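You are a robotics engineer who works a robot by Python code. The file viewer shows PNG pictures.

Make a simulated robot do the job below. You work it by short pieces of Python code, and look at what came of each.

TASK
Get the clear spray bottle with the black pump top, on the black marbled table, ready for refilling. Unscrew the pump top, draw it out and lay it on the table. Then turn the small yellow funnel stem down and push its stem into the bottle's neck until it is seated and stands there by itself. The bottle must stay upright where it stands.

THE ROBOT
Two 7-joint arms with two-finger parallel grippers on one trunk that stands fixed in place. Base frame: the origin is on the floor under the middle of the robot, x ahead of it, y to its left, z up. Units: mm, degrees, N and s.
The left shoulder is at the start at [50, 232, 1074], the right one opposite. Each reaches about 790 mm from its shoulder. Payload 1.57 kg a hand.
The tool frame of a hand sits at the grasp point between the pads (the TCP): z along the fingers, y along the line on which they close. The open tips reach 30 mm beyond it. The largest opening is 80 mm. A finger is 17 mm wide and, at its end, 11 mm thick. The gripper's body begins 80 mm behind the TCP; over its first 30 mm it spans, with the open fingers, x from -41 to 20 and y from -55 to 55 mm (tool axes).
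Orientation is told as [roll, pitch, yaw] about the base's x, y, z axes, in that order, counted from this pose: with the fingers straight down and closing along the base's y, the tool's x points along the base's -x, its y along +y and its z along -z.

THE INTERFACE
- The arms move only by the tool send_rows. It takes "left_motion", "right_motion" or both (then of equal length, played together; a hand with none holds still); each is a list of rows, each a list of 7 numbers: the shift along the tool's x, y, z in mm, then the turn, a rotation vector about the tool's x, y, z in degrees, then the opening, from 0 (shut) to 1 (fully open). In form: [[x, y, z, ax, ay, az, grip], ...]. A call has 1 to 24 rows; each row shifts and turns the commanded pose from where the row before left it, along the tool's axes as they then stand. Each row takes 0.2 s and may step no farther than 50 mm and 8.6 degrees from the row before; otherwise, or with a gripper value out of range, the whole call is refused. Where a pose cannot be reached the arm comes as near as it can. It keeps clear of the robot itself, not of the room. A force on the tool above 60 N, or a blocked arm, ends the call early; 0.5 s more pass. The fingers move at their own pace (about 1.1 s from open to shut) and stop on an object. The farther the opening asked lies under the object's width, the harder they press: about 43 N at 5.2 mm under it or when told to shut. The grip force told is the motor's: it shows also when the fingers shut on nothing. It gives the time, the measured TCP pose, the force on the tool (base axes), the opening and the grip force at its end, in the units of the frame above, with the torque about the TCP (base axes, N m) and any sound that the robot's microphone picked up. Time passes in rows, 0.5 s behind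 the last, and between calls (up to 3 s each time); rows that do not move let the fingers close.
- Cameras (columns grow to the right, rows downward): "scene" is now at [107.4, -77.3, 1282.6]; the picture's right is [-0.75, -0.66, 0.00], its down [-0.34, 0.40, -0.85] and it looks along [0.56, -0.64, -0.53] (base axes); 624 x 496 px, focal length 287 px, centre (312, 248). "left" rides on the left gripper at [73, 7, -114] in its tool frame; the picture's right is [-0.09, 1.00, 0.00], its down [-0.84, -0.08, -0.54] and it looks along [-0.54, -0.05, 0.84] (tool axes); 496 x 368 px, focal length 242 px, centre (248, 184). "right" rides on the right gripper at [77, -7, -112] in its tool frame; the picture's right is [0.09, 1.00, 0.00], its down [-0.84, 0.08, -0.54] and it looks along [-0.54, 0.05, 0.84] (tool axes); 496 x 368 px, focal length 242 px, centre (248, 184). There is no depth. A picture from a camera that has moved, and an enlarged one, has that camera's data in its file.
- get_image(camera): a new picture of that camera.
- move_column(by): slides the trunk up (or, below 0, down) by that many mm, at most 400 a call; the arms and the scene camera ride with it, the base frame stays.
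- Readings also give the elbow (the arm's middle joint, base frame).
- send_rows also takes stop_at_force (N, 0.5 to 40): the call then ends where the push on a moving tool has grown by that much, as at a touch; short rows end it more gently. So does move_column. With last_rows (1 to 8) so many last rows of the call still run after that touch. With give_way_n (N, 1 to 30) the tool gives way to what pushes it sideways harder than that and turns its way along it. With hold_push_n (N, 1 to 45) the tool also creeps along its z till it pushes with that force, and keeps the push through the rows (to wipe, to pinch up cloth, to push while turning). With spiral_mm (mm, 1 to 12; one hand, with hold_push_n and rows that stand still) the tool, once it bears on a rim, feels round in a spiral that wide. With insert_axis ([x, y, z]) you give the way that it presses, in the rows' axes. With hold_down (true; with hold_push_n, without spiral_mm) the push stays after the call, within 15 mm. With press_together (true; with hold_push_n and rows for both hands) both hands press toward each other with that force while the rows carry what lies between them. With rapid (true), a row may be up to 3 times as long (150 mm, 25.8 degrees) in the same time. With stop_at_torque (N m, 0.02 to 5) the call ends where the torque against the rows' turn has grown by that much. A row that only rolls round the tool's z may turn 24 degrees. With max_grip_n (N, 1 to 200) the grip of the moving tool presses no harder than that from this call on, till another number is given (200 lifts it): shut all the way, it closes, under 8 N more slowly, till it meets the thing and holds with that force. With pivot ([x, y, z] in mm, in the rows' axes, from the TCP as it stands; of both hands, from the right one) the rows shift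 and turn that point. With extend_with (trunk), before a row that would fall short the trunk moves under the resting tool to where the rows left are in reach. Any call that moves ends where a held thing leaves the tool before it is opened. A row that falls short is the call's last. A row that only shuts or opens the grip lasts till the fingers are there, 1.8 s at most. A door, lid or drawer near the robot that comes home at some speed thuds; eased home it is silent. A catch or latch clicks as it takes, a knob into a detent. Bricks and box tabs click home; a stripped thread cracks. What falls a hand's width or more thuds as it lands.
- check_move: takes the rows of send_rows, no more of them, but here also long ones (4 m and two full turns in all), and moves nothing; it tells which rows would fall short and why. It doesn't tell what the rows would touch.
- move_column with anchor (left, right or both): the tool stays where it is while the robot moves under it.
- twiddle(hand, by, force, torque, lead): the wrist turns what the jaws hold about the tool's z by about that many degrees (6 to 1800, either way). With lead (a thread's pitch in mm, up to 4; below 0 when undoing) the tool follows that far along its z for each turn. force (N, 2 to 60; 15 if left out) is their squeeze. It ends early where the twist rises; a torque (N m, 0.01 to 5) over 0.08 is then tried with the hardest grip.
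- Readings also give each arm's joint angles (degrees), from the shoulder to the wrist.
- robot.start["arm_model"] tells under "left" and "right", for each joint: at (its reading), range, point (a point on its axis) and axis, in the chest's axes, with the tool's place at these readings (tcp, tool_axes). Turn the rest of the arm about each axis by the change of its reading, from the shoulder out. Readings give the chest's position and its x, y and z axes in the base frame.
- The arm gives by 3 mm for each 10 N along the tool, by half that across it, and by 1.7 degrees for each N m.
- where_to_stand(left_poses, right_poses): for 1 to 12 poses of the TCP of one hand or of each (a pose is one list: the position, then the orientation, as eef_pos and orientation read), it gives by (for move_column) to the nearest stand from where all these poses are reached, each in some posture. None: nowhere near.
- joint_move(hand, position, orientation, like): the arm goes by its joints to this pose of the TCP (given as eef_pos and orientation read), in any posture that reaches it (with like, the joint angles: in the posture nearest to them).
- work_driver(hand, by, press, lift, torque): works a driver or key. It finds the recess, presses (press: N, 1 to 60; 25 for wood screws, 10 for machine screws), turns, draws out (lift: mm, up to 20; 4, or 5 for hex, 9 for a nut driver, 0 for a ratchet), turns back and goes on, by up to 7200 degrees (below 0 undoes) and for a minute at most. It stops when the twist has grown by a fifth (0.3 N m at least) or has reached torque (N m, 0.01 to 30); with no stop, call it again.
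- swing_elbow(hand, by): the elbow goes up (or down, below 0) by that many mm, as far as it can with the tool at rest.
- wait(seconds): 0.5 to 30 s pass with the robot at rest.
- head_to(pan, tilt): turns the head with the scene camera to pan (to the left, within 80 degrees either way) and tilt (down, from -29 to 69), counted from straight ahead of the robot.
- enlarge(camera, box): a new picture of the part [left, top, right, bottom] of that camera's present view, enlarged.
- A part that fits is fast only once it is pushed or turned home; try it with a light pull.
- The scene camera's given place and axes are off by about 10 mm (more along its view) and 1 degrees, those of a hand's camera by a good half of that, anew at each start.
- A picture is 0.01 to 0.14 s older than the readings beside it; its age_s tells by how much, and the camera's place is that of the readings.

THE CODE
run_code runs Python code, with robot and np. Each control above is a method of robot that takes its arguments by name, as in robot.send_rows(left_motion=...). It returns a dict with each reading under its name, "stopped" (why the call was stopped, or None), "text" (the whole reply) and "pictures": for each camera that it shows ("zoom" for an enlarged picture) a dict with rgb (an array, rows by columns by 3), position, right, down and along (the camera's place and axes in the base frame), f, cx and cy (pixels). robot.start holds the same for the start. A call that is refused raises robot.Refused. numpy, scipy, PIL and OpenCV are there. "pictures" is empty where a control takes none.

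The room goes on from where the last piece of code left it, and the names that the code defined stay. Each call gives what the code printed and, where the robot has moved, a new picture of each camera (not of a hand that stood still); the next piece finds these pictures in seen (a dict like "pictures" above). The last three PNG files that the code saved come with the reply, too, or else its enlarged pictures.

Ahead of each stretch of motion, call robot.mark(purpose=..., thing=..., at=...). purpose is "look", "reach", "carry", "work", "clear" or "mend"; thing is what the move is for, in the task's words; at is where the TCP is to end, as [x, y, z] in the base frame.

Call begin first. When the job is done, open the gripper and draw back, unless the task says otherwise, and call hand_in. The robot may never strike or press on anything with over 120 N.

Request:
begin()

```text
The code runs in /workdir/runs/start0.
t: 0.0
left_eef_pos: [404.5, -73.9, 1184.8]
left_orientation: [0.0, 0.0, 0.1]
left_ft_force: [-0.1, -0.1, 0.6]
left_torque: [0.02, 0.01, -0.01]
left_finger_gap: 79.9
left_finger_force: 0.0
left_joint angles: [133.4, -16.7, -93.5, 32.4, -52.1, 115.2, -123.3]
left_elbow: [252.7, 127.1, 1262.5]
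right_eef_pos: [328.4, -341.9, 1117.3]
right_orientation: [0.0, -0.1, 0.0]
right_ft_force: [-0.3, 0.3, -0.2]
right_torque: [-0.01, -0.01, -0.03]
right_finger_gap: 79.9
right_finger_force: 0.0
right_joint angles: [-0.2, 131.3, 23.2, 102.9, 135.7, -97.9, 25.2]
right_elbow: [71.2, -449.3, 1274.7]
trunk travel left (down, up): [-243.0, 200.0]
chest position: [0.3, -0.9, 1075.3]
chest axes: [[1.0, 0.0, 0.0], [0.0, 1.0, 0.0], [0.0, 0.0, 1.0]]
head pan, tilt: [-49.0, 31.7]
at 0 s; pictures: scene, right, left
```

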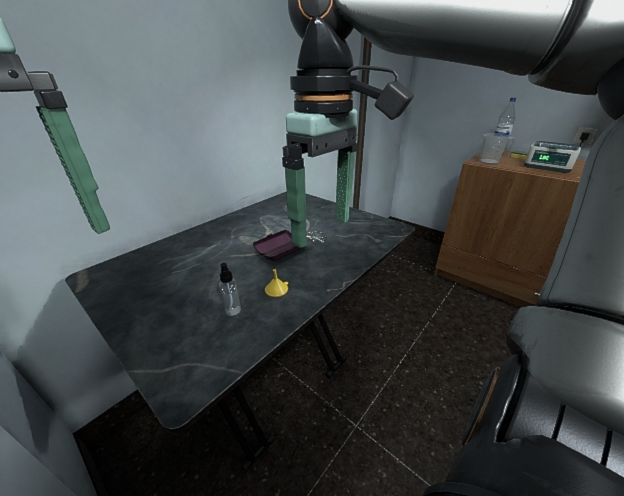

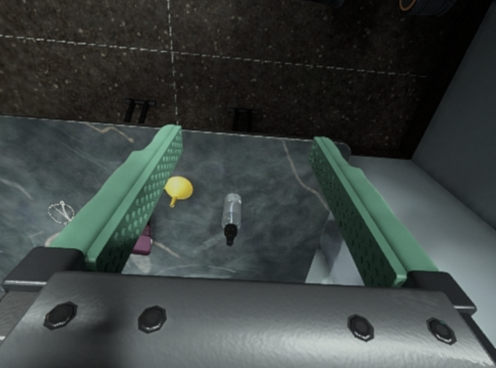

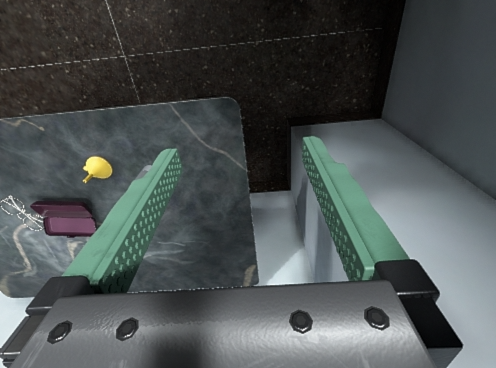

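```python
import numpy as np, json
from PIL import Image
print({k:(v if k not in('pictures','text') else None) for k,v in robot.start.items()})
for c,p in robot.start['pictures'].items(): print(c,{k:v for k,v in p.items() if k!='rgb'})
def Z(cam,box,name=None):
    r=robot.enlarge(camera=cam,box=box); p=r['pictures']['zoom']
    if name: Image.fromarray(np.asarray(p['rgb']).astype('uint8')).save(name+'.png')
    print(name,p['rgb'].shape,{k:v for k,v in p.items() if k!='rgb'})
    return p
zs=Z('scene',[200,245,304,328],'zs')
zr=Z('right',[155,165,270,255],'zr')
zl=Z('left',[60,130,170,215],'zl')
```

```text
{'stopped': None, 'text': None, 't': 0.0, 'left_eef_pos': [404.5, -73.9, 1184.8], 'left_orientation': [0.0, 0.0, 0.1], 'left_ft_force': [-0.1, -0.1, 0.6], 'left_torque': [0.02, 0.01, -0.01], 'left_finger_gap': 79.9, 'left_finger_force': 0.0, 'left_joint angles': [133.4, -16.7, -93.5, 32.4, -52.1, 115.2, -123.3], 'left_elbow': [252.7, 127.1, 1262.5], 'right_eef_pos': [328.4, -341.9, 1117.3], 'right_orientation': [0.0, -0.1, 0.0], 'right_ft_force': [-0.3, 0.3, -0.2], 'right_torque': [-0.01, -0.01, -0.03], 'right_finger_gap': 79.9, 'right_finger_force': 0.0, 'right_joint angles': [-0.2, 131.3, 23.2, 102.9, 135.7, -97.9, 25.2], 'right_elbow': [71.2, -449.3, 1274.7], 'trunk travel left (down, up)': [-243.0, 200.0], 'chest position': [0.3, -0.9, 1075.3], 'chest axes': [[1.0, 0.0, 0.0], [0.0, 1.0, 0.0], [0.0, 0.0, 1.0]], 'head pan, tilt': [-49.0, 31.7], 'pictures': None, 'arm_model': {'left': {'at': [133.36, -16.72, -93.48, 32.41, -52.06, 115.16, -123.34], 'range': [[-66.0, 170.0], [-23.0, 147.0], [-147.0, 147.0], [2.0, 144.0], [-164.0, 164.0], [-115.0, 115.0], [-172.0, 172.0]], 'point': [[50.0, 167.7, 0.0], [50.0, 232.1, 0.0], [111.5, 206.7, 58.1], [251.7, 128.3, 188.8],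 [307.5, 72.4, 238.8], [404.0, -73.9, 321.3], [404.1, -74.0, 266.3]], 'axis': [[0.0, -1.0, 0.0], [-0.6865, 0.0, 0.7271], [-0.6964, 0.2876, -0.6575], [0.698, 0.0581, -0.7138], [-0.4983, 0.7552, -0.4258], [0.8347, 0.5506, -0.0002], [-0.0002, 0.0007, 1.0]], 'slides': [False, False, False, False, False, False, False], 'tcp': [404.1, -74.1, 111.3], 'tool_axes': [[-1.0, -0.0012, -0.0002], [-0.0012, 1.0, -0.0007], [0.0002, -0.0007, -1.0]]}, 'right': {'at': [-0.18, 131.32, 23.17, 102.9, 135.73, -97.88, 25.17], 'range': [[-66.0, 170.0], [-23.0, 147.0], [-147.0, 147.0], [2.0, 144.0], [-164.0, 164.0], [-115.0, 115.0], [-172.0, 172.0]], 'point': [[50.0, -167.7, 0.0], [50.0, -232.1, 0.0], [50.2, -298.4, 58.3], [69.0, -448.1, 200.3], [154.9, -423.2, 227.0], [328.7, -341.6, 253.7], [328.7, -341.6, 198.7]], 'axis': [[0.0, -1.0, 0.0], [-1.0, 0.0, 0.0031], [0.002, -0.751, 0.6603], [-0.3913, 0.607, 0.6917], [0.8966, 0.4209, 0.1378], [0.425, -0.9052, -0.0004], [0.0004, 0.0006, -1.0]], 'slides': [False, False, False, False, False, False, False], 'tcp': [328.8, -341.5, 43.7], 'tool_axes': [[-1.0, 0.0003, -0.0004], [0.0003, 1.0, 0.0006], [0.0004, 0.0006, -1.0]]}}}
scene {'position': array([ 107.4,  -77.3, 1282.6]), 'right': array([-0.7543, -0.6565,  0.    ]), 'down': array([-0.3448,  0.3962, -0.851 ]), 'along': array([ 0.5587, -0.642 , -0.5252]), 'f': 286.7, 'cx': 312.0, 'cy': 248.0, 'age_s': 0.049}
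right {'position': array([ 251.5, -347.4, 1229.6]), 'right': array([-9.180e-02,  9.958e-01, -3.000e-04]), 'down': array([0.836 , 0.0772, 0.5433]), 'along': array([ 0.5411,  0.0496, -0.8395]), 'f': 242.4, 'cx': 248.0, 'cy': 184.0, 'age_s': 0.046}
left {'position': array([ 331. ,  -68.1, 1300.4]), 'right': array([0.0922, 0.9958, 0.0011]), 'down': array([ 0.8371, -0.0782,  0.5414]), 'along': array([ 0.5392, -0.0489, -0.8407]), 'f': 242.4, 'cx': 248.0, 'cy': 184.0, 'age_s': 0.048}
zs (496, 624, 3) {'position': array([ 107.4,  -77.3, 1282.6]), 'right': array([-0.7543, -0.6565,  0.    ]), 'down': array([-0.3448,  0.3962, -0.851 ]), 'along': array([ 0.5587, -0.642 , -0.5252]), 'f': 1713.5, 'cx': 670.6, 'cy': 17.9, 'age_s': 0.049}
zr (368, 496, 3) {'position': array([ 251.5, -347.4, 1229.6]), 'right': array([-9.180e-02,  9.958e-01, -3.000e-04]), 'down': array([0.836 , 0.0772, 0.5433]), 'along': array([ 0.5411,  0.0496, -0.8395]), 'f': 991.3, 'cx': 393.2, 'cy': 77.7, 'age_s': 0.046}
zl (368, 496, 3) {'position': array([ 331. ,  -68.1, 1300.4]), 'right': array([0.0922, 0.9958, 0.0011]), 'down': array([ 0.8371, -0.0782,  0.5414]), 'along': array([ 0.5392, -0.0489, -0.8407]), 'f': 1049.6, 'cx': 823.8, 'cy': 233.8, 'age_s': 0.048}
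at 0 s; pictures: zs.png, zr.png, zl.png
```

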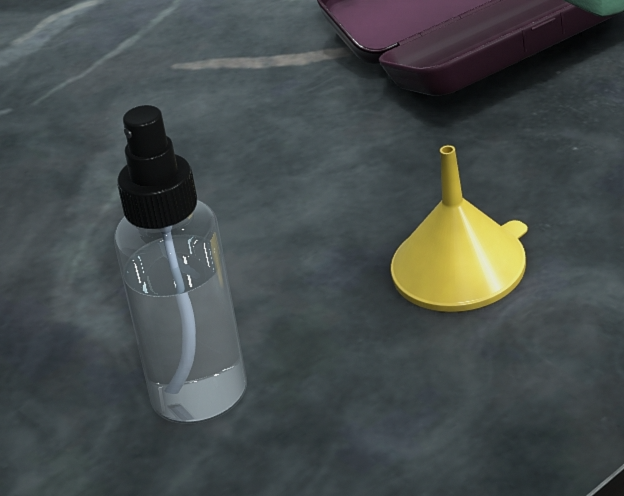

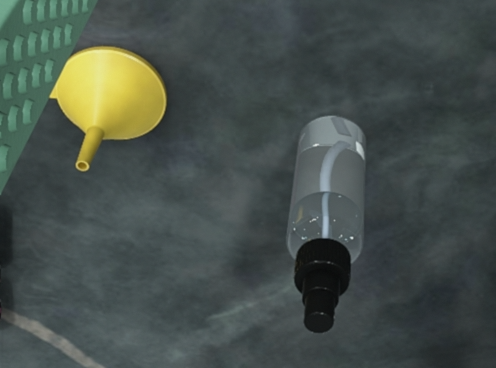

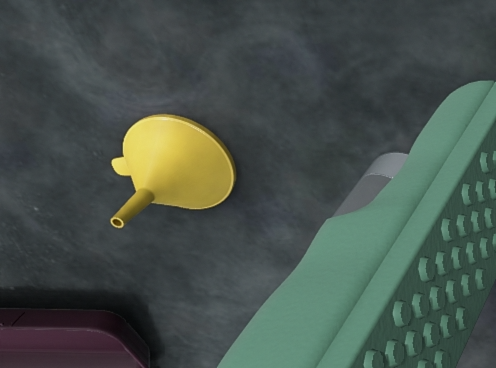

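```python
def ray(p,u,v):
    d=np.array(p['along'])+np.array(p['right'])*(u-p['cx'])/p['f']+np.array(p['down'])*(v-p['cy'])/p['f']
    return np.array(p['position'],float),d/np.linalg.norm(d)
def tri(*obs):
    A=np.zeros((3,3));b=np.zeros(3);rs=[ray(*o) for o in obs]
    for o,d in rs:
        M=np.eye(3)-np.outer(d,d);A+=M;b+=M@o
    x=np.linalg.solve(A,b)
    return x.round(1),[round(float(np.linalg.norm(np.cross(x-o,d))),1) for o,d in rs]
def proj(p,X):
    d=np.array(X,float)-p['position']
    z=d@p['along']
    return np.array([p['cx']+p['f']*(d@p['right'])/z,p['cy']+p['f']*(d@p['down'])/z]).T
def onz(p,u,v,z):
    o,d=ray(p,u,v);return (o+d*(z-o[2])/d[2]).round(1)
print('tip',tri((zs,447.5,149.5),(zr,82.5,166),(zl,117,222)))
print('tip rl',tri((zr,82.5,166),(zl,117,222)))
print('tip sr',tri((zs,447.5,149.5),(zr,82.5,166)))
print('fbase',tri((zs,458,266),(zr,111,93),(zl,180,162)))
print('pump top',tri((zs,142,115),(zr,318.5,322)))
print('bottle base',tri((zs,198,389),(zr,333,138)))
P0=robot.start['pictures']
print('corner',tri((P0['scene'],168,430),(P0['right'],352,143),(P0['left'],238,96)))
z2=Z('scene',[40,170,430,450],'z2')
z3=Z('scene',[205,255,255,325],'z3')
```

```text
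tip (array([ 594.8, -481.8,  818.4]), [7.2, 6.5, 5.0])
tip rl (array([ 602.1, -486.7,  803.6]), [3.0, 3.0])
tip sr (array([ 576.5, -473.3,  837.5]), [4.6, 4.6])
fbase (array([ 594.9, -482.9,  749.9]), [6.9, 7.0, 5.1])
pump top (array([ 603.9, -349. ,  907.1]), [5.5, 5.5])
bottle base (array([ 599.7, -348.8,  769.6]), [6.3, 6.3])
corner (array([ 448.8, -105.4,  757.3]), [10.8, 14.2, 6.1])
z2 (496, 624, 3) {'position': array([ 107.4,  -77.3, 1282.6]), 'right': array([-0.7543, -0.6565,  0.    ]), 'down': array([-0.3448,  0.3962, -0.851 ]), 'along': array([ 0.5587, -0.642 , -0.5252]), 'f': 458.8, 'cx': 435.2, 'cy': 148.8, 'age_s': 0.049}
z3 (496, 624, 3) {'position': array([ 107.4,  -77.3, 1282.6]), 'right': array([-0.7543, -0.6565,  0.    ]), 'down': array([-0.3448,  0.3962, -0.851 ]), 'along': array([ 0.5587, -0.642 , -0.5252]), 'f': 2031.7, 'cx': 893.0, 'cy': -49.6, 'age_s': 0.049}
at 0 s; pictures: z2.png, z3.png
```

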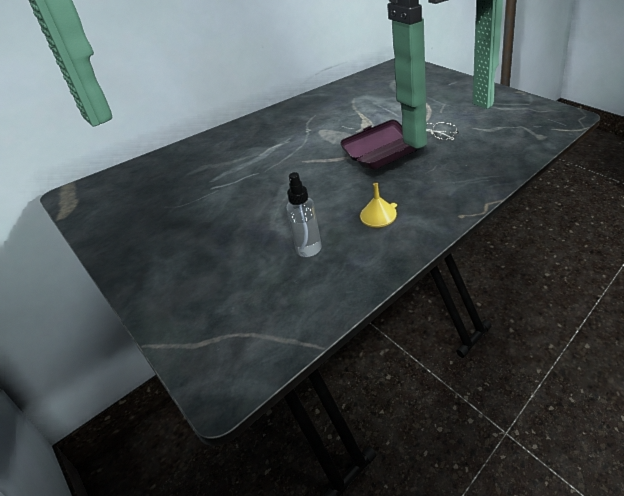

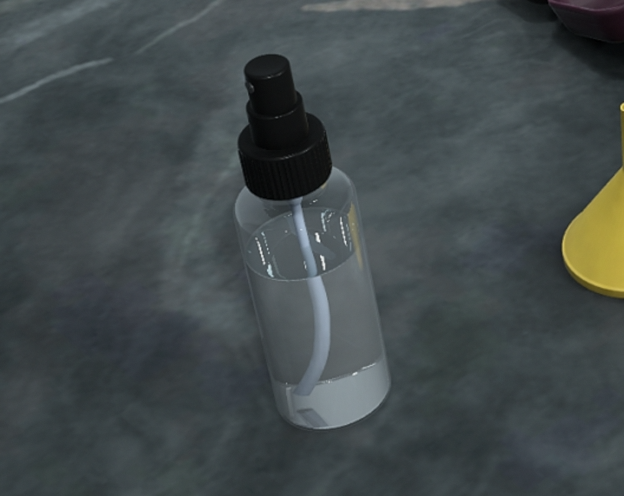

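```python
from scipy.spatial.transform import Rotation as Rot
from scipy.optimize import least_squares
R0=np.diag([-1.,1,-1])
def o2R(o): return Rot.from_euler('xyz',o,degrees=True).as_matrix()@R0
def R2o(R): return Rot.from_matrix(R@R0.T).as_euler('xyz',degrees=True)
AM=robot.start['arm_model']
def fk(h,q,chest=(0.3,-0.9,1075.3)):
    m=AM[h];R=np.eye(3);t=np.zeros(3);pts=[]
    for i in range(7):
        a=np.array(m['axis'][i]);a=a/np.linalg.norm(a);p=np.array(m['point'][i])
        pts.append(R@p+t+chest)
        Ri=Rot.from_rotvec(a*np.radians(q[i]-m['at'][i])).as_matrix()
        t=R@(p-Ri@p)+t;R=R@Ri
    return R@np.array(m['tcp'])+t+chest,R@np.array(m['tool_axes']).T,np.array(pts)
for e in [2,5,10,15,20,30]:
    q=list(AM['left']['at']);q[3]=e
    p,R,pts=fk('left',q);print(e,np.linalg.norm(pts[5]-pts[1]))
def Rtool(az,dip,roll=0):
    # z points to azimuth az, dip below horizontal; x (camera) up; roll about z
    a,d=np.radians([az,dip])
    z=np.array([np.cos(a)*np.cos(d),np.sin(a)*np.cos(d),-np.sin(d)])
    x=np.array([np.cos(a)*np.sin(d),np.sin(a)*np.sin(d),np.cos(d)])
    return np.c_[x,np.cross(z,x),z]@Rot.from_euler('z',roll,degrees=True).as_matrix()
def pose(p,R): return [float(v) for v in list(p)+list(R2o(R))]
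B=np.array([603,-350,0.])
for back in [0,10,15,20,25]:
  for dip in [5,10]:
    RL=Rtool(-46.5,dip);pl=B+[0,0,820]-RL[:,2]*back
    r=robot.where_to_stand(left_poses=[pose(pl,RL)])
    r2=robot.where_to_stand(left_poses=[pose(pl,RL)],right_poses=[[603,-350,885,0,0,0]])
    print(back,dip,r['text'],'|',r2['text'])
print(robot.where_to_stand(right_poses=[[603,-350,885,0,0,0]]))
```

```text
2 580.084504239569
5 580.6673527860702
10 580.754569182709
15 579.7365767855746
20 577.6153149362087
30 570.0812417973167
0 5 by: None | by: None
0 10 by: None | by: None
10 5 by: None | by: None
10 10 by: None | by: None
15 5 by: None | by: None
15 10 by: None | by: None
20 5 by: None | by: None
20 10 by: None | by: None
25 5 by: None | by: None
25 10 by: None | by: None
{'stopped': None, 'text': 'by: None', 'by': None, 'pictures': {}}
at 0 s; pictures: scene
```

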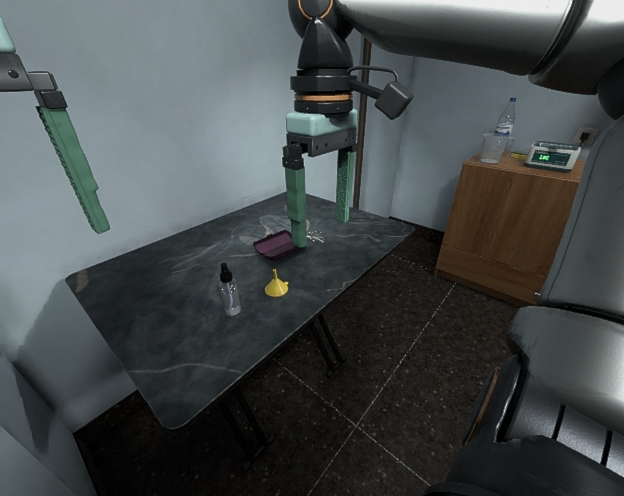

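```python
for x in [540,560,580,590,600]:
    print('R',x,[robot.where_to_stand(right_poses=[[x,-350,885,0,0,yw]])['by'] for yw in (0,90,180)])
for back in [25,35,45,60,80,120]:
    RL=Rtool(-46.5,8);pl=B+[0,0,820]-RL[:,2]*back
    print('L',back,robot.where_to_stand(left_poses=[pose(pl,RL)])['by'])
def rel(p0,Ra,p1,Rb,g):
    return [float(v) for v in list(Ra.T@(np.array(p1)-p0))+list(Rot.from_matrix(Ra.T@Rb).as_rotvec(degrees=True))+[g]]
S=robot.start
def cur(h,s=None):
    s=s or S
    return np.array(s[h+'_eef_pos'],float),o2R(s[h+'_orientation'])
print(robot.check_move(right_motion=[rel(*cur('right'),[603,-350,885],R0,1)])['text'])
for back in [10,20,30]:
    RL=Rtool(-46.5,8);pl=B+[0,0,820]-RL[:,2]*back
    print(robot.check_move(left_motion=[rel(*cur('left'),pl,RL,1)])['text'])
```

```text
R 540 [0.0, 0.0, 0.0]
R 560 [0.0, 0.0, 0.0]
R 580 [0.0, 0.0, 0.0]
R 590 [None, None, None]
R 600 [None, None, None]
L 25 None
L 35 None
L 45 None
L 60 -200.0
L 80 -200.0
L 120 -200.0
right hand would fall short: row 1 (row 1: joint 1, 2 at its end (1 is at the shoulder); short by 43.0 mm and 0.0 degrees; another posture of the arm reaches the last pose; with extend_with the robot looks for a place from which the rows are in reach)
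left hand would fall short: row 1 (row 1: joint 2 at its end (1 is at the shoulder); short by 74.0 mm and 22.0 degrees; no clear posture reaches the last pose from here; with extend_with the robot looks for a place from which the rows are in reach)
left hand would fall short: row 1 (row 1: joint 2 at its end (1 is at the shoulder); short by 63.0 mm and 19.0 degrees; no clear posture reaches the last pose from here; with extend_with the robot looks for a place from which the rows are in reach)
left hand would fall short: row 1 (row 1: joint 2 at its end (1 is at the shoulder); short by 52.0 mm and 16.0 degrees; no clear posture reaches the last pose from here; with extend_with the robot looks for a place from which the rows are in reach)
at 0 s; pictures: scene
```

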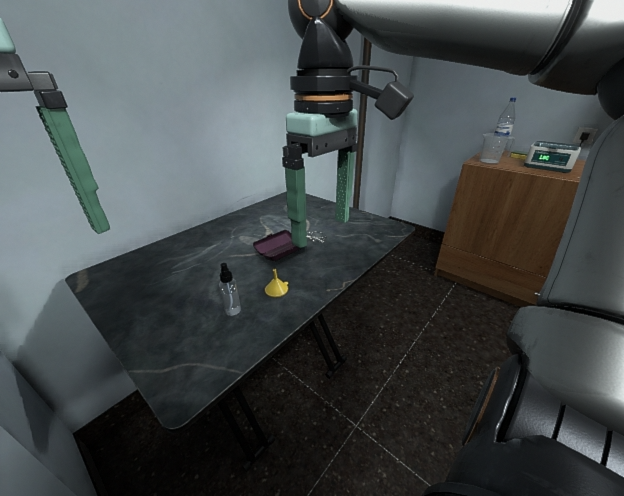

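```python
import cv2,time
SZ={'scene':(624,496),'left':(496,368),'right':(496,368)}
def mosaic(cam,k=3,box=None):
    W,H=SZ[cam];base=robot.get_image(camera=cam)['pictures'][cam]
    box=box or [0,0,W,H]
    w,h=W/k,H/k
    nx=int(np.ceil((box[2]-box[0])/(w-4)));ny=int(np.ceil((box[3]-box[1])/(h-4)))
    OW,OH=int((box[2]-box[0])*k),int((box[3]-box[1])*k)
    out=np.zeros((OH,OW,3));cnt=np.zeros((OH,OW,1))
    f=base['f']*k;cx=(base['cx']-box[0])*k;cy=(base['cy']-box[1])*k
    for x0 in np.linspace(box[0],max(box[0],box[2]-w),nx):
        for y0 in np.linspace(box[1],max(box[1],box[3]-h),ny):
            p=robot.enlarge(camera=cam,box=[int(x0),int(y0),min(W,int(x0+w)),min(H,int(y0+h))])['pictures']['zoom']
            s=f/p['f']
            # continuous coords: pixel i has its centre at i+0.5
            M=np.array([[s,0,cx-s*p['cx']+0.5*s-0.5],[0,s,cy-s*p['cy']+0.5*s-0.5]])
            im=np.asarray(p['rgb']).astype('float32')
            out+=cv2.warpAffine(im,M,(OW,OH));cnt+=cv2.warpAffine(np.ones(im.shape[:2],'float32'),M,(OW,OH))[...,None]
    q={k_:np.array(base[k_]) for k_ in('position','right','down','along')}
    q.update(f=f,cx=cx,cy=cy,rgb=(out/np.maximum(cnt,1e-3)).clip(0,255).astype('uint8'),cam=cam)
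    return q
def save(p,name,gamma=1):
    im=p['rgb'] if isinstance(p,dict) else p
    Image.fromarray((255*(np.asarray(im)/255.)**gamma).astype('uint8')).save(name+'.png')
t=time.time()
M0={c:mosaic(c,3) for c in('scene','left','right')}
print(time.time()-t)
for c in M0: save(M0[c],'m_'+c,0.7)
```

```text
18.219765424728394
at 0 s; pictures: m_scene.png, m_left.png, m_right.png
```

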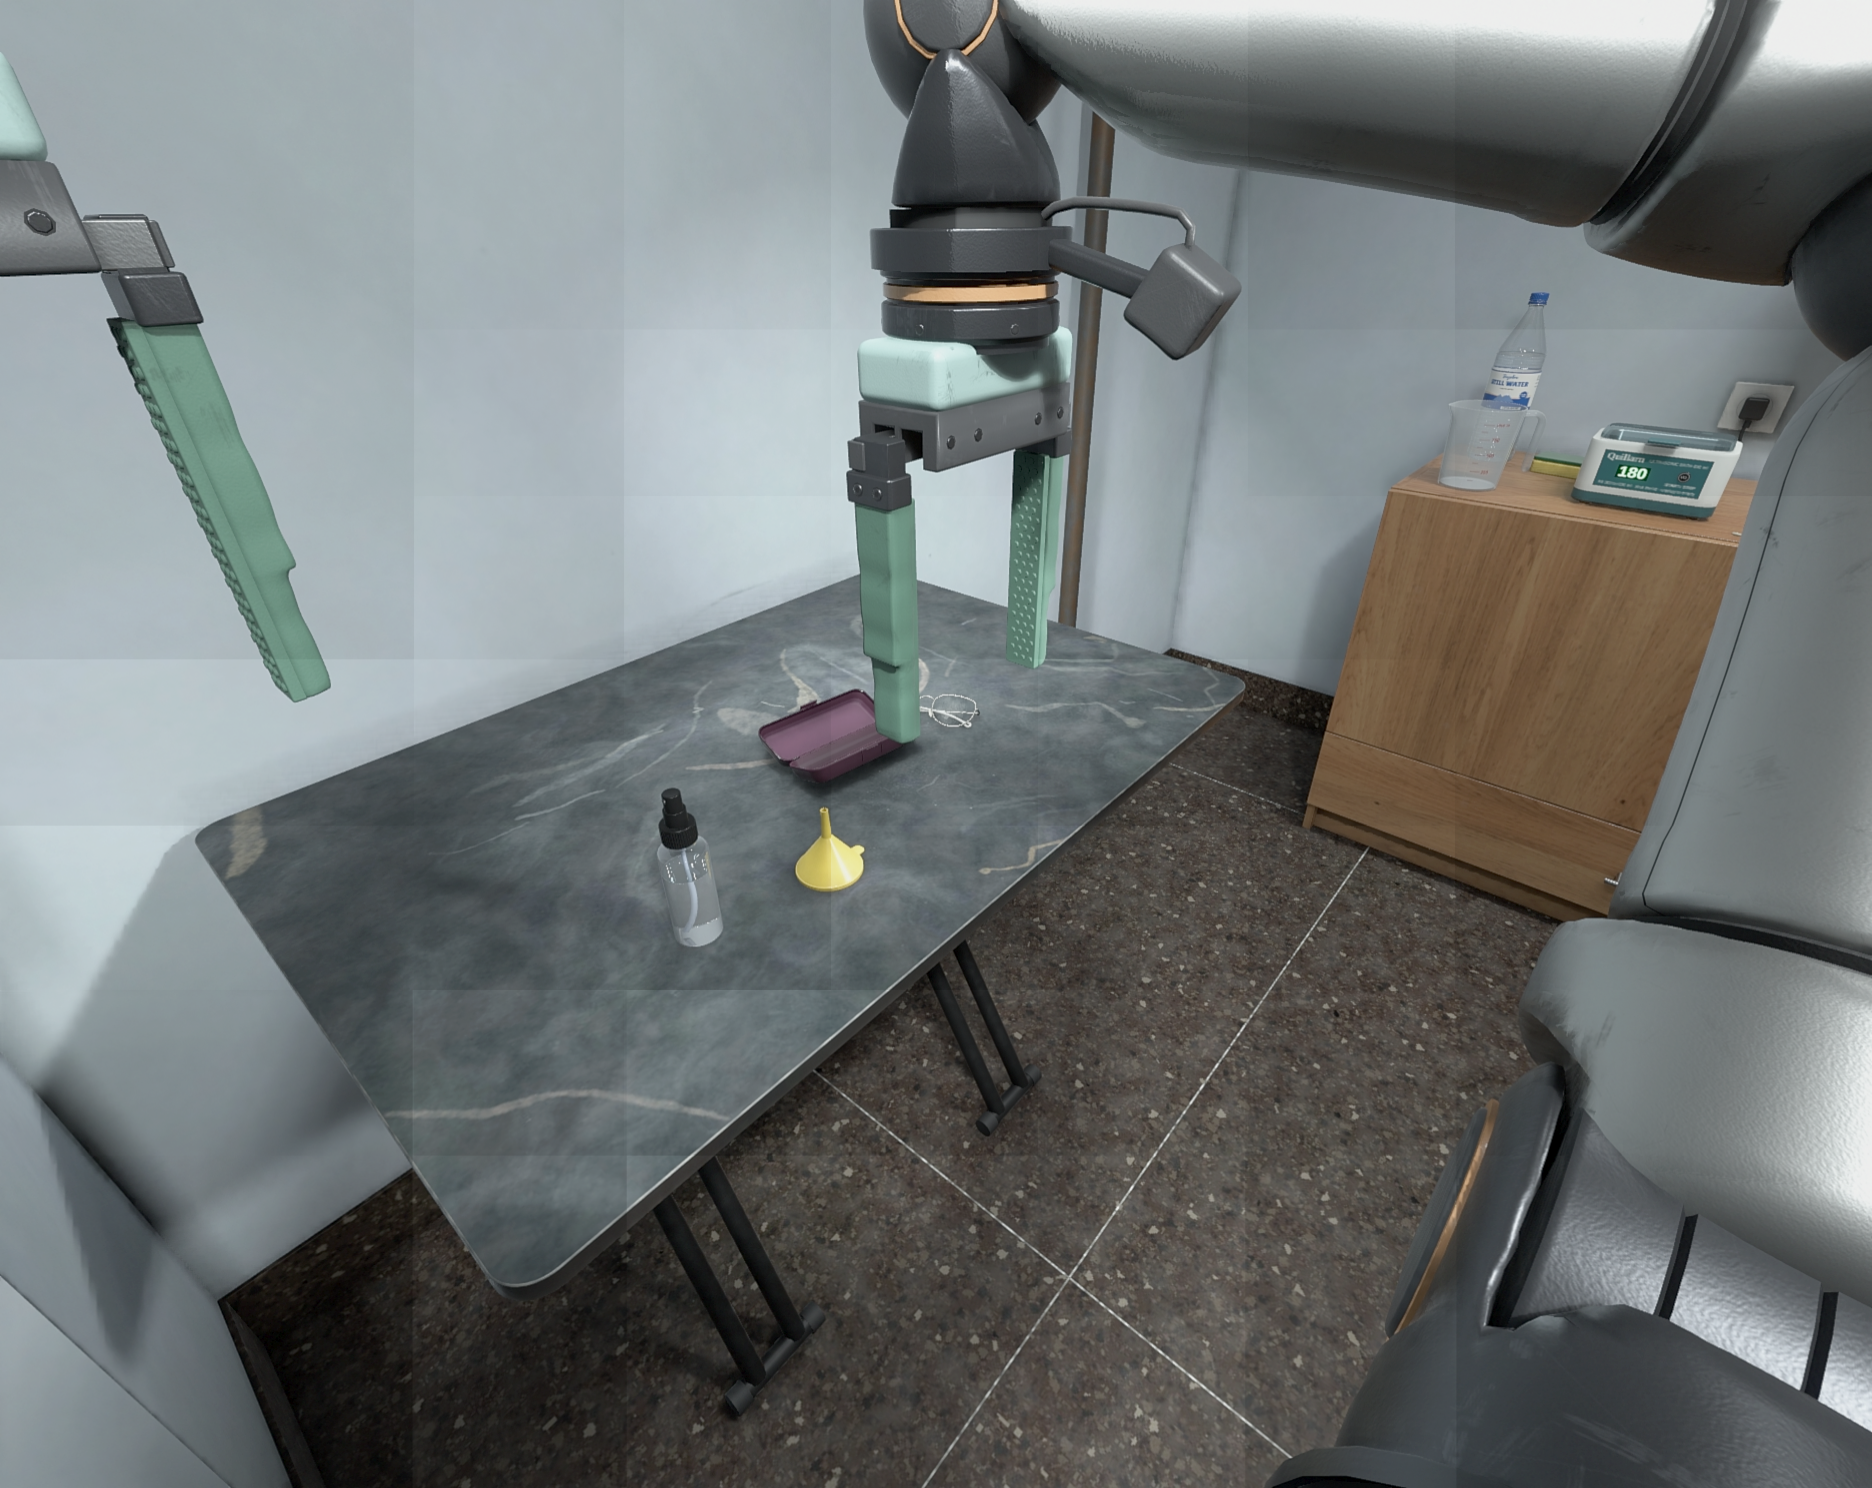

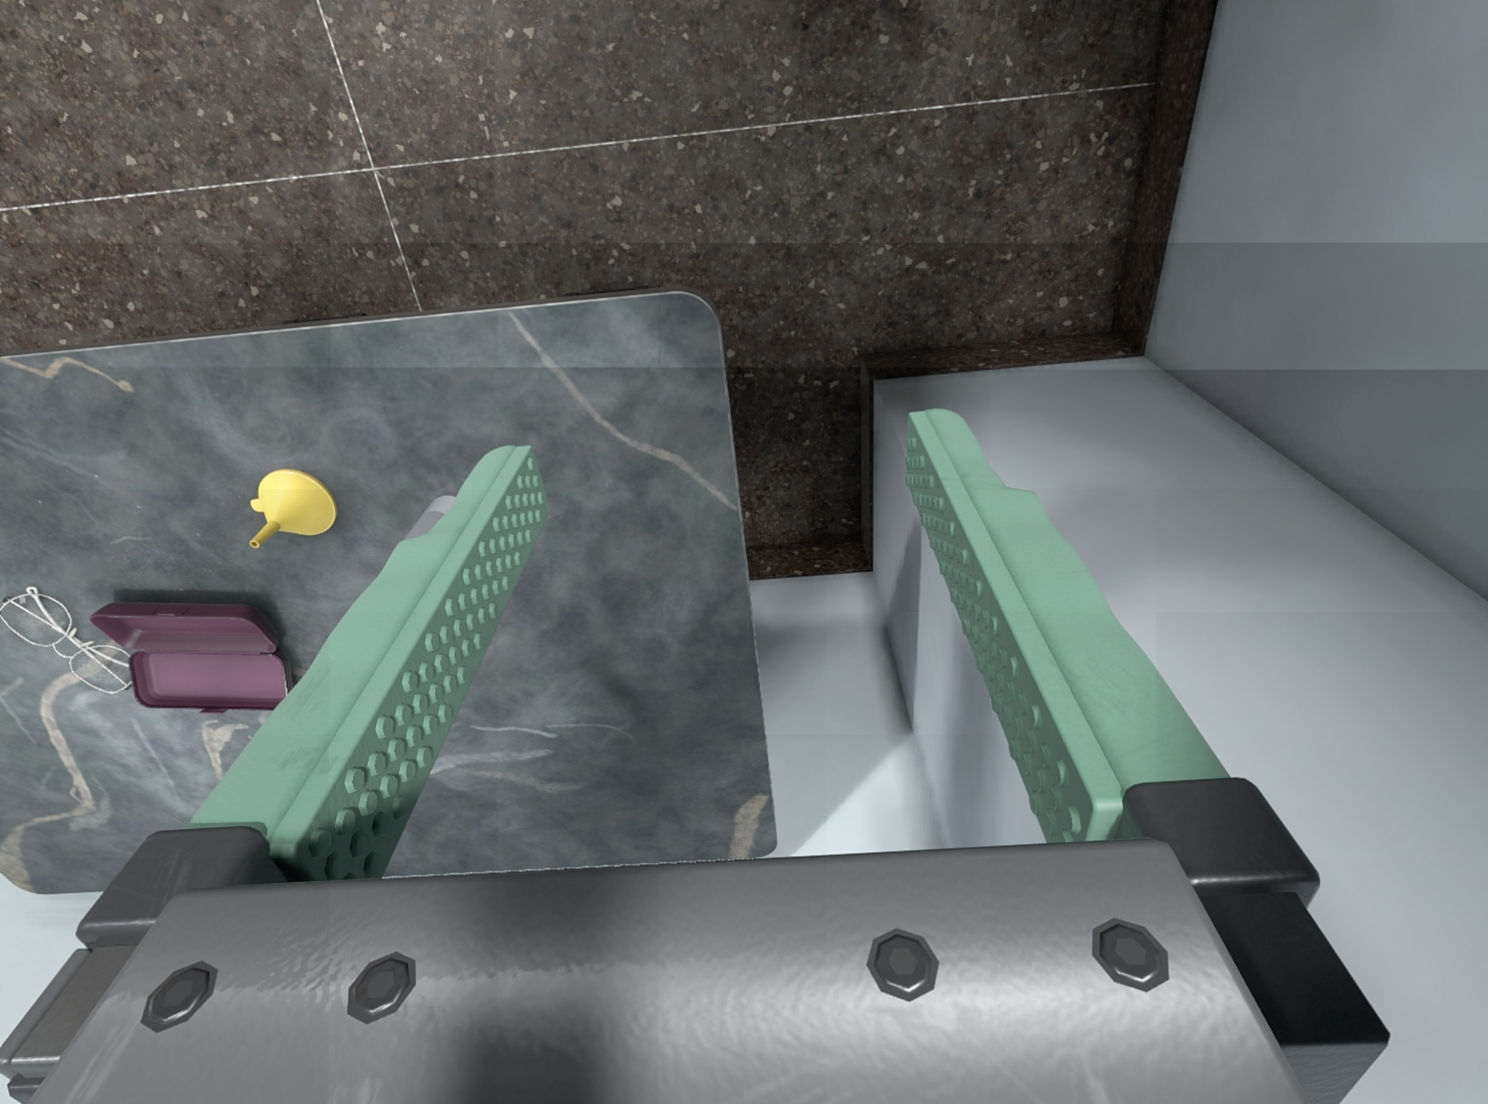

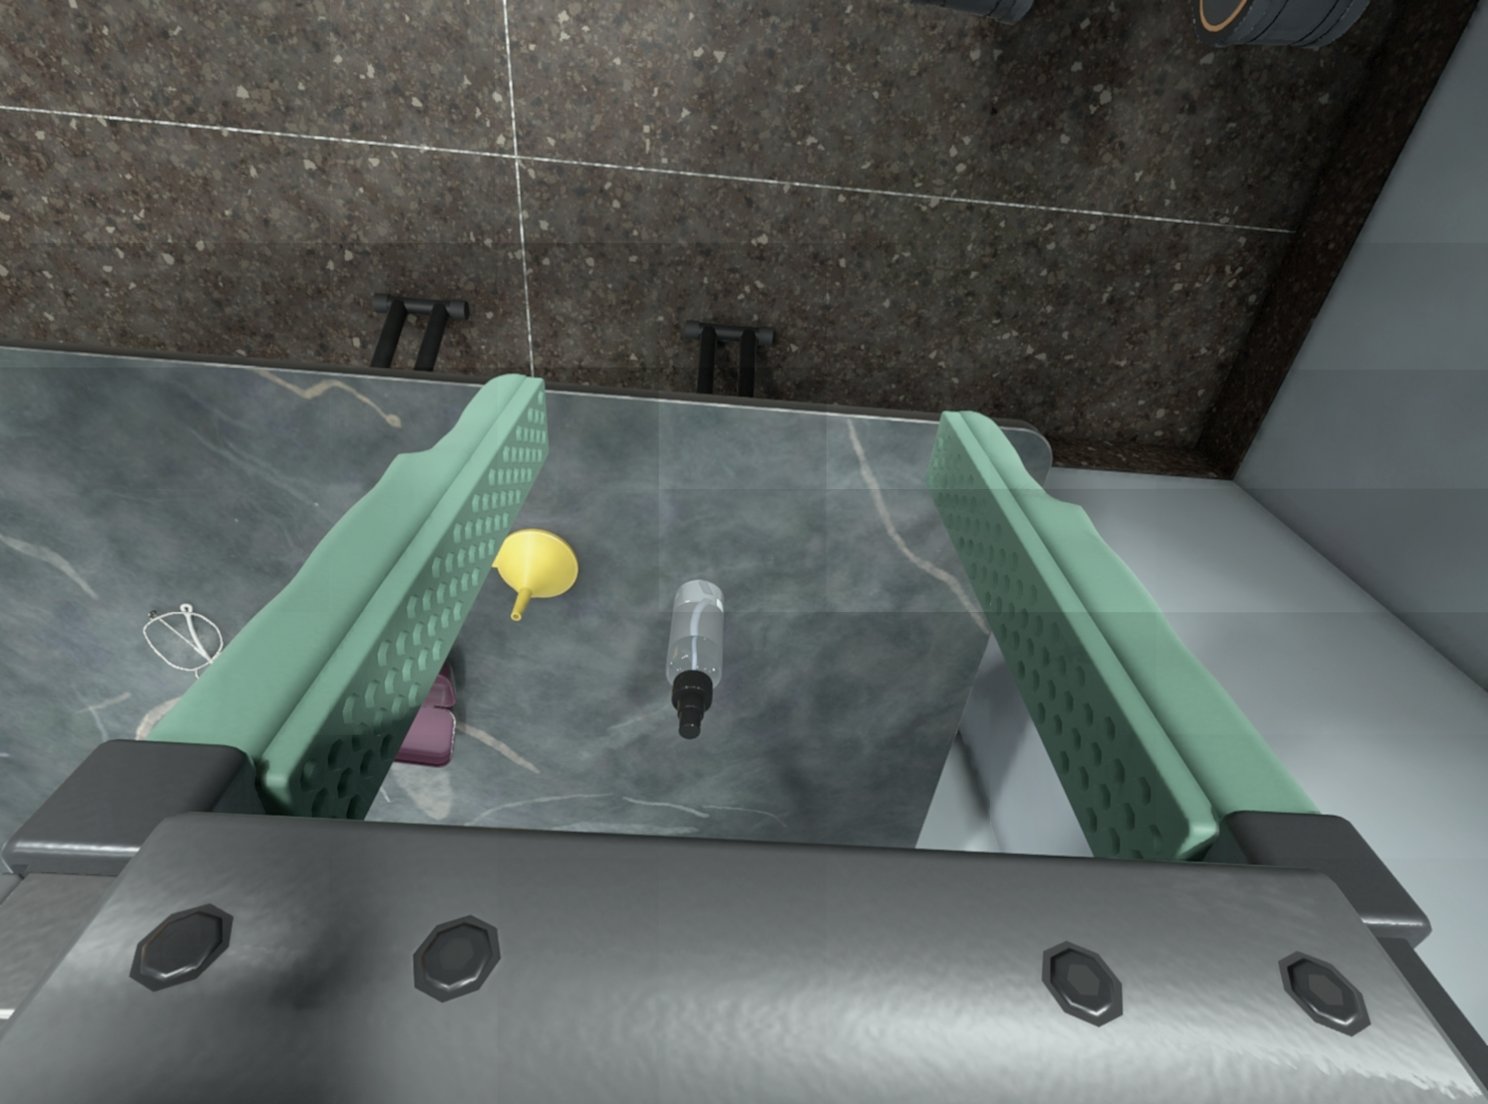

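```python
def rect(p,z,x0,x1,y0,y1,s):
    xs=np.arange(x0,x1,s);ys=np.arange(y0,y1,s)
    X,Y=np.meshgrid(xs,ys);P=np.stack([X,Y,np.full_like(X,z,dtype=float)],-1).reshape(-1,3)
    uv=proj(p,P).reshape(len(ys),len(xs),2).astype('float32')-0.5
    uv[((P-p['position'])@p['along']).reshape(X.shape)<1]=-10
    g=p['rgb'].astype('float32')
    green=(g[...,1]>g[...,0]*1.3)&(g[...,1]>g[...,2]*1.1)&(g[...,1]>40)
    m=cv2.remap((~green).astype('float32'),uv[...,0],uv[...,1],cv2.INTER_LINEAR)>0.99
    im=cv2.remap(np.log(g.mean(2)+5),uv[...,0],uv[...,1],cv2.INTER_LINEAR)
    im=cv2.GaussianBlur(im,(0,0),1.0)-cv2.GaussianBlur(im,(0,0),6)
    return im,m
def match(pa,pb,z,box,s,hw=20,sr=35,step=25,thr=0.6):
    A,ma=rect(pa,z,*box,s);Bm,mb=rect(pb,z,*box,s);out=[]
    for j in range(hw+sr,A.shape[0]-hw-sr,step):
        for i in range(hw+sr,A.shape[1]-hw-sr,step):
            if not ma[j-hw-6:j+hw+7,i-hw-6:i+hw+7].all():continue
            r=cv2.matchTemplate(Bm[j-hw-sr:j+hw+sr+1,i-hw-sr:i+hw+sr+1],A[j-hw:j+hw+1,i-hw:i+hw+1],cv2.TM_CCOEFF_NORMED)
            _,v,_,(a,b)=cv2.minMaxLoc(r)
            if v<thr or a in(0,2*sr) or b in(0,2*sr):continue
            r2=r.copy();r2[max(0,b-5):b+6,max(0,a-5):a+6]=0
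            if r2.max()>0.8*v:continue
            jj,ii=j+b-sr,i+a-sr
            if not mb[jj-hw:jj+hw+1,ii-hw:ii+hw+1].all():continue
            da=0.5*(r[b,a-1]-r[b,a+1])/(r[b,a-1]-2*v+r[b,a+1]);db=0.5*(r[b-1,a]-r[b+1,a])/(r[b-1,a]-2*v+r[b+1,a])
            Pa=[box[0]+i*s,box[2]+j*s,z];Pb=[box[0]+(ii+da)*s,box[2]+(jj+db)*s,z]
            out.append(list(proj(pa,Pa))+list(proj(pb,Pb)))
    return np.array(out).reshape(-1,4)
MT=[]
for a,b in[('scene','right'),('scene','left'),('left','right')]:
    f=match(M0[a],M0[b],0,(-100,750,-1500,400),2.5,sr=25,step=35)
    t=match(M0[a],M0[b],760,(420,1050,-1000,-80),1.5,sr=25,step=20,thr=0.5)
    print(a,b,len(f),len(t));MT+=[(M0[a],M0[b],'f',f),(M0[a],M0[b],'t',t)]
CI={'scene':0,'left':1,'right':2}
CAL=np.zeros(19);CAL[18]=760
def cor(p,cam=None,x=None):
    x=CAL if x is None else x
    cam=cam or p['cam'];c=x[CI[cam]*6:CI[cam]*6+6]
    R=np.c_[p['right'],p['down'],p['along']];U,_,Vt=np.linalg.svd(R);R=U@Vt
    q=dict(p);q['position']=np.array(p['position'])+R@c[:3];R=R@Rot.from_rotvec(c[3:],degrees=True).as_matrix()
    q['right'],q['down'],q['along']=R.T;q['cam']=cam
    return q
def back(p,uv,z):
    d=p['along']+np.outer((uv[:,0]-p['cx'])/p['f'],p['right'])+np.outer((uv[:,1]-p['cy'])/p['f'],p['down'])
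    return p['position']+d*((z-p['position'][2])/d[:,2])[:,None]
def tp(h,v,s=None):
    p,R=cur(h,s);return p+R@np.array(v,float)
# finger tip corners (inner face, camera side)
FP=[(M0['left'],tp('left',[8.5,-40,30]),(531,446)),(M0['left'],tp('left',[8.5,40,30]),(909,412)),
    (M0['right'],tp('right',[8.5,-40,30]),(544,378)),(M0['right'],tp('right',[8.5,40,30]),(943,412)),
    (M0['scene'],tp('right',[8.5,-40,30]),(1034,668)),(M0['scene'],tp('right',[-8.5,-40,30]),(1006,660)),
    (M0['scene'],tp('left',[8.5,-40,30]),(294,702))]
for p,X,uv in FP: print(proj(p,X).round(),uv)
def res(x):
    r=[]
    for a,b,k,m in MT:
        if len(m): r.append(((proj(cor(b,x=x),back(cor(a,x=x),m[:,:2],0 if k=='f' else x[18]))-m[:,2:])).ravel()*750/b['f'])
    for p,X,uv in FP: r.append((proj(cor(p,x=x),X)-uv)/3)
    r.append(x[:18]/np.array([8,8,14,.8,.8,.8]+[4,4,7,.5,.5,.5]*2))
    return np.concatenate(r)
sol=least_squares(res,CAL,loss='soft_l1');CAL=sol.x
print(CAL.round(2),np.median(abs(sol.fun)),np.sqrt(np.diag(np.linalg.inv(sol.jac.T@sol.jac))).round(2))
for p,X,uv in FP: print(proj(cor(p),X).round(),uv)
def report():
    s,r,l=cor(zs,'scene'),cor(zr,'right'),cor(zl,'left')
    print('tip',tri((s,447.5,149.5),(r,82.5,166),(l,117,222)))
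    print('fbase',tri((s,458,266),(r,111,93),(l,180,162)))
    print('pump top',tri((s,142,115),(r,318.5,322)))
    print('bottle base',tri((s,198,389),(r,333,138)))
report()
```

```text
scene right 48 170
scene left 36 165
left right 62 66
[563. 457.] (531, 446)
[930. 425.] (909, 412)
[553. 445.] (544, 378)
[923. 476.] (943, 412)
[1018.  687.] (1034, 668)
[990. 676.] (1006, 660)
[275. 726.] (294, 702)
[-6.2100e+00  9.5800e+00  4.6500e+00  1.6000e-01 -2.4000e-01  6.6000e-01
  6.4900e+00  1.1700e+00  1.7800e+00 -3.9000e-01 -3.9000e-01 -3.0000e-02
 -1.6500e+00  1.0930e+01  9.6700e+00 -5.1000e-01  2.0000e-01  5.0000e-01
  7.4832e+02] 0.14979272864120777 [0.85 0.62 0.94 0.06 0.12 0.08 0.55 0.48 0.99 0.06 0.09 0.11 0.6  0.44
 0.91 0.06 0.1  0.11 0.87]
[536. 446.] (531, 446)
[907. 413.] (909, 412)
[544. 378.] (544, 378)
[939. 409.] (943, 412)
[1034.  667.] (1034, 668)
[1006.  658.] (1006, 660)
[289. 702.] (294, 702)
tip (array([ 604.3, -479.2,  816.9]), [0.1, 0.2, 0.2])
fbase (array([ 604.8, -479.8,  748.6]), [0.7, 0.3, 0.4])
pump top (array([ 629.6, -349.8,  893.2]), [0.4, 0.4])
bottle base (array([ 627.5, -348.8,  750.1]), [1.5, 1.5])
at 0 s; pictures: none, as the robot has not moved
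```

```python
np.set_printoptions(suppress=True,precision=2,linewidth=160)
B=np.array([629.5,-349.8,0]);F=np.array([604.5,-479.5,0]);TZ=748.3
from scipy.optimize import minimize
rng=np.array(AM['left']['range'])
for cz in [835,875,950,1000]:
    best=None
    for k in range(12):
        q0=np.random.uniform(rng[:,0],rng[:,1])
        def f(q):
            p,R,_=fk('left',q,(0.3,-0.9,cz));return p+R[:,2]*30-(B+[0,0,820])
        s=least_squares(f,q0,bounds=(rng[:,0],rng[:,1]))
        if best is None or s.cost<best.cost:best=s
    p,R,pts=fk('left',best.x,(0.3,-0.9,cz))
    print(cz,np.linalg.norm(best.fun).round(1),best.x,p,R[:,2],pts[3])
# sizes
s=cor(z3,'scene')
def onaxis(p,u,v,C):
    o,d=ray(p,u,v);n=d[:2]/np.linalg.norm(d[:2]);t=((C[:2]-o[:2])@n)/np.linalg.norm(d[:2]);X=o+d*t
    return round(float(X[2]),1),round(float(np.cross(np.r_[n,0],np.r_[X[:2]-C[:2],0])[2]),1)
def overlay(p,circles,name,k=2,gamma=0.6,pts=()):
    im=cv2.resize((255*(np.asarray(p['rgb'])/255.)**gamma).astype('uint8'),None,fx=k,fy=k,interpolation=cv2.INTER_CUBIC)
    th=np.linspace(0,2*np.pi,60)
    for c in circles:
        C,r=np.array(c[0],float),c[1];n=np.array(c[2],float) if len(c)>2 else np.array([0,0,1.])
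        a=np.cross(n,[0.3,0.9,0.1]);a/=np.linalg.norm(a);b=np.cross(n,a)
        for u,v in proj(p,C+r*(np.outer(np.cos(th),a)+np.outer(np.sin(th),b)))*k: cv2.circle(im,(int(u),int(v)),1,(255,0,0),-1)
    for X in pts:
        u,v=proj(p,X)*k;cv2.drawMarker(im,(int(u),int(v)),(0,255,255),cv2.MARKER_CROSS,10,1)
    save(im,name)
overlay(s,[(B+[0,0,TZ+3],19),(B+[0,0,TZ+97],19),(B+[0,0,TZ+107],13.5),(B+[0,0,TZ+121],13.5),(B+[0,0,TZ+132],8.5),(B+[0,0,TZ+145],6.5)],'o1')
overlay(cor(zs,'scene'),[(F+[0,0,TZ],31),(F+[0,0,TZ+3],31),(F+[0,0,TZ+38],5),(F+[0,0,TZ+68.5],3.5)],'o2',gamma=1)
```

```text
835 22.2 [ 88.52 -23.   -89.99  35.78   0.14  -3.99  47.54] [ 599.38 -307.12  820.78] [ 0.58 -0.82 -0.01] [313.46  97.77 828.19]
875 23.6 [ 84.58 -23.   -89.99  35.58   0.25  -3.99  -7.74] [ 598.55 -306.09  822.94] [ 0.58 -0.82 -0.05] [312.37  97.77 850.12]
950 30.6 [ 77.35 -23.   -90.01  34.59  -0.15  -3.99  -2.46] [ 594.42 -301.06  827.87] [ 0.58 -0.8  -0.13] [307.16  97.77 892.34]
1000 38.3 [ 72.74 -23.   -89.98  33.53   0.33  -3.99 -24.9 ] [ 589.8  -295.57  832.34] [ 0.58 -0.79 -0.18] [301.69  97.77 921.88]
at 0 s; pictures: o1.png, o2.png
```

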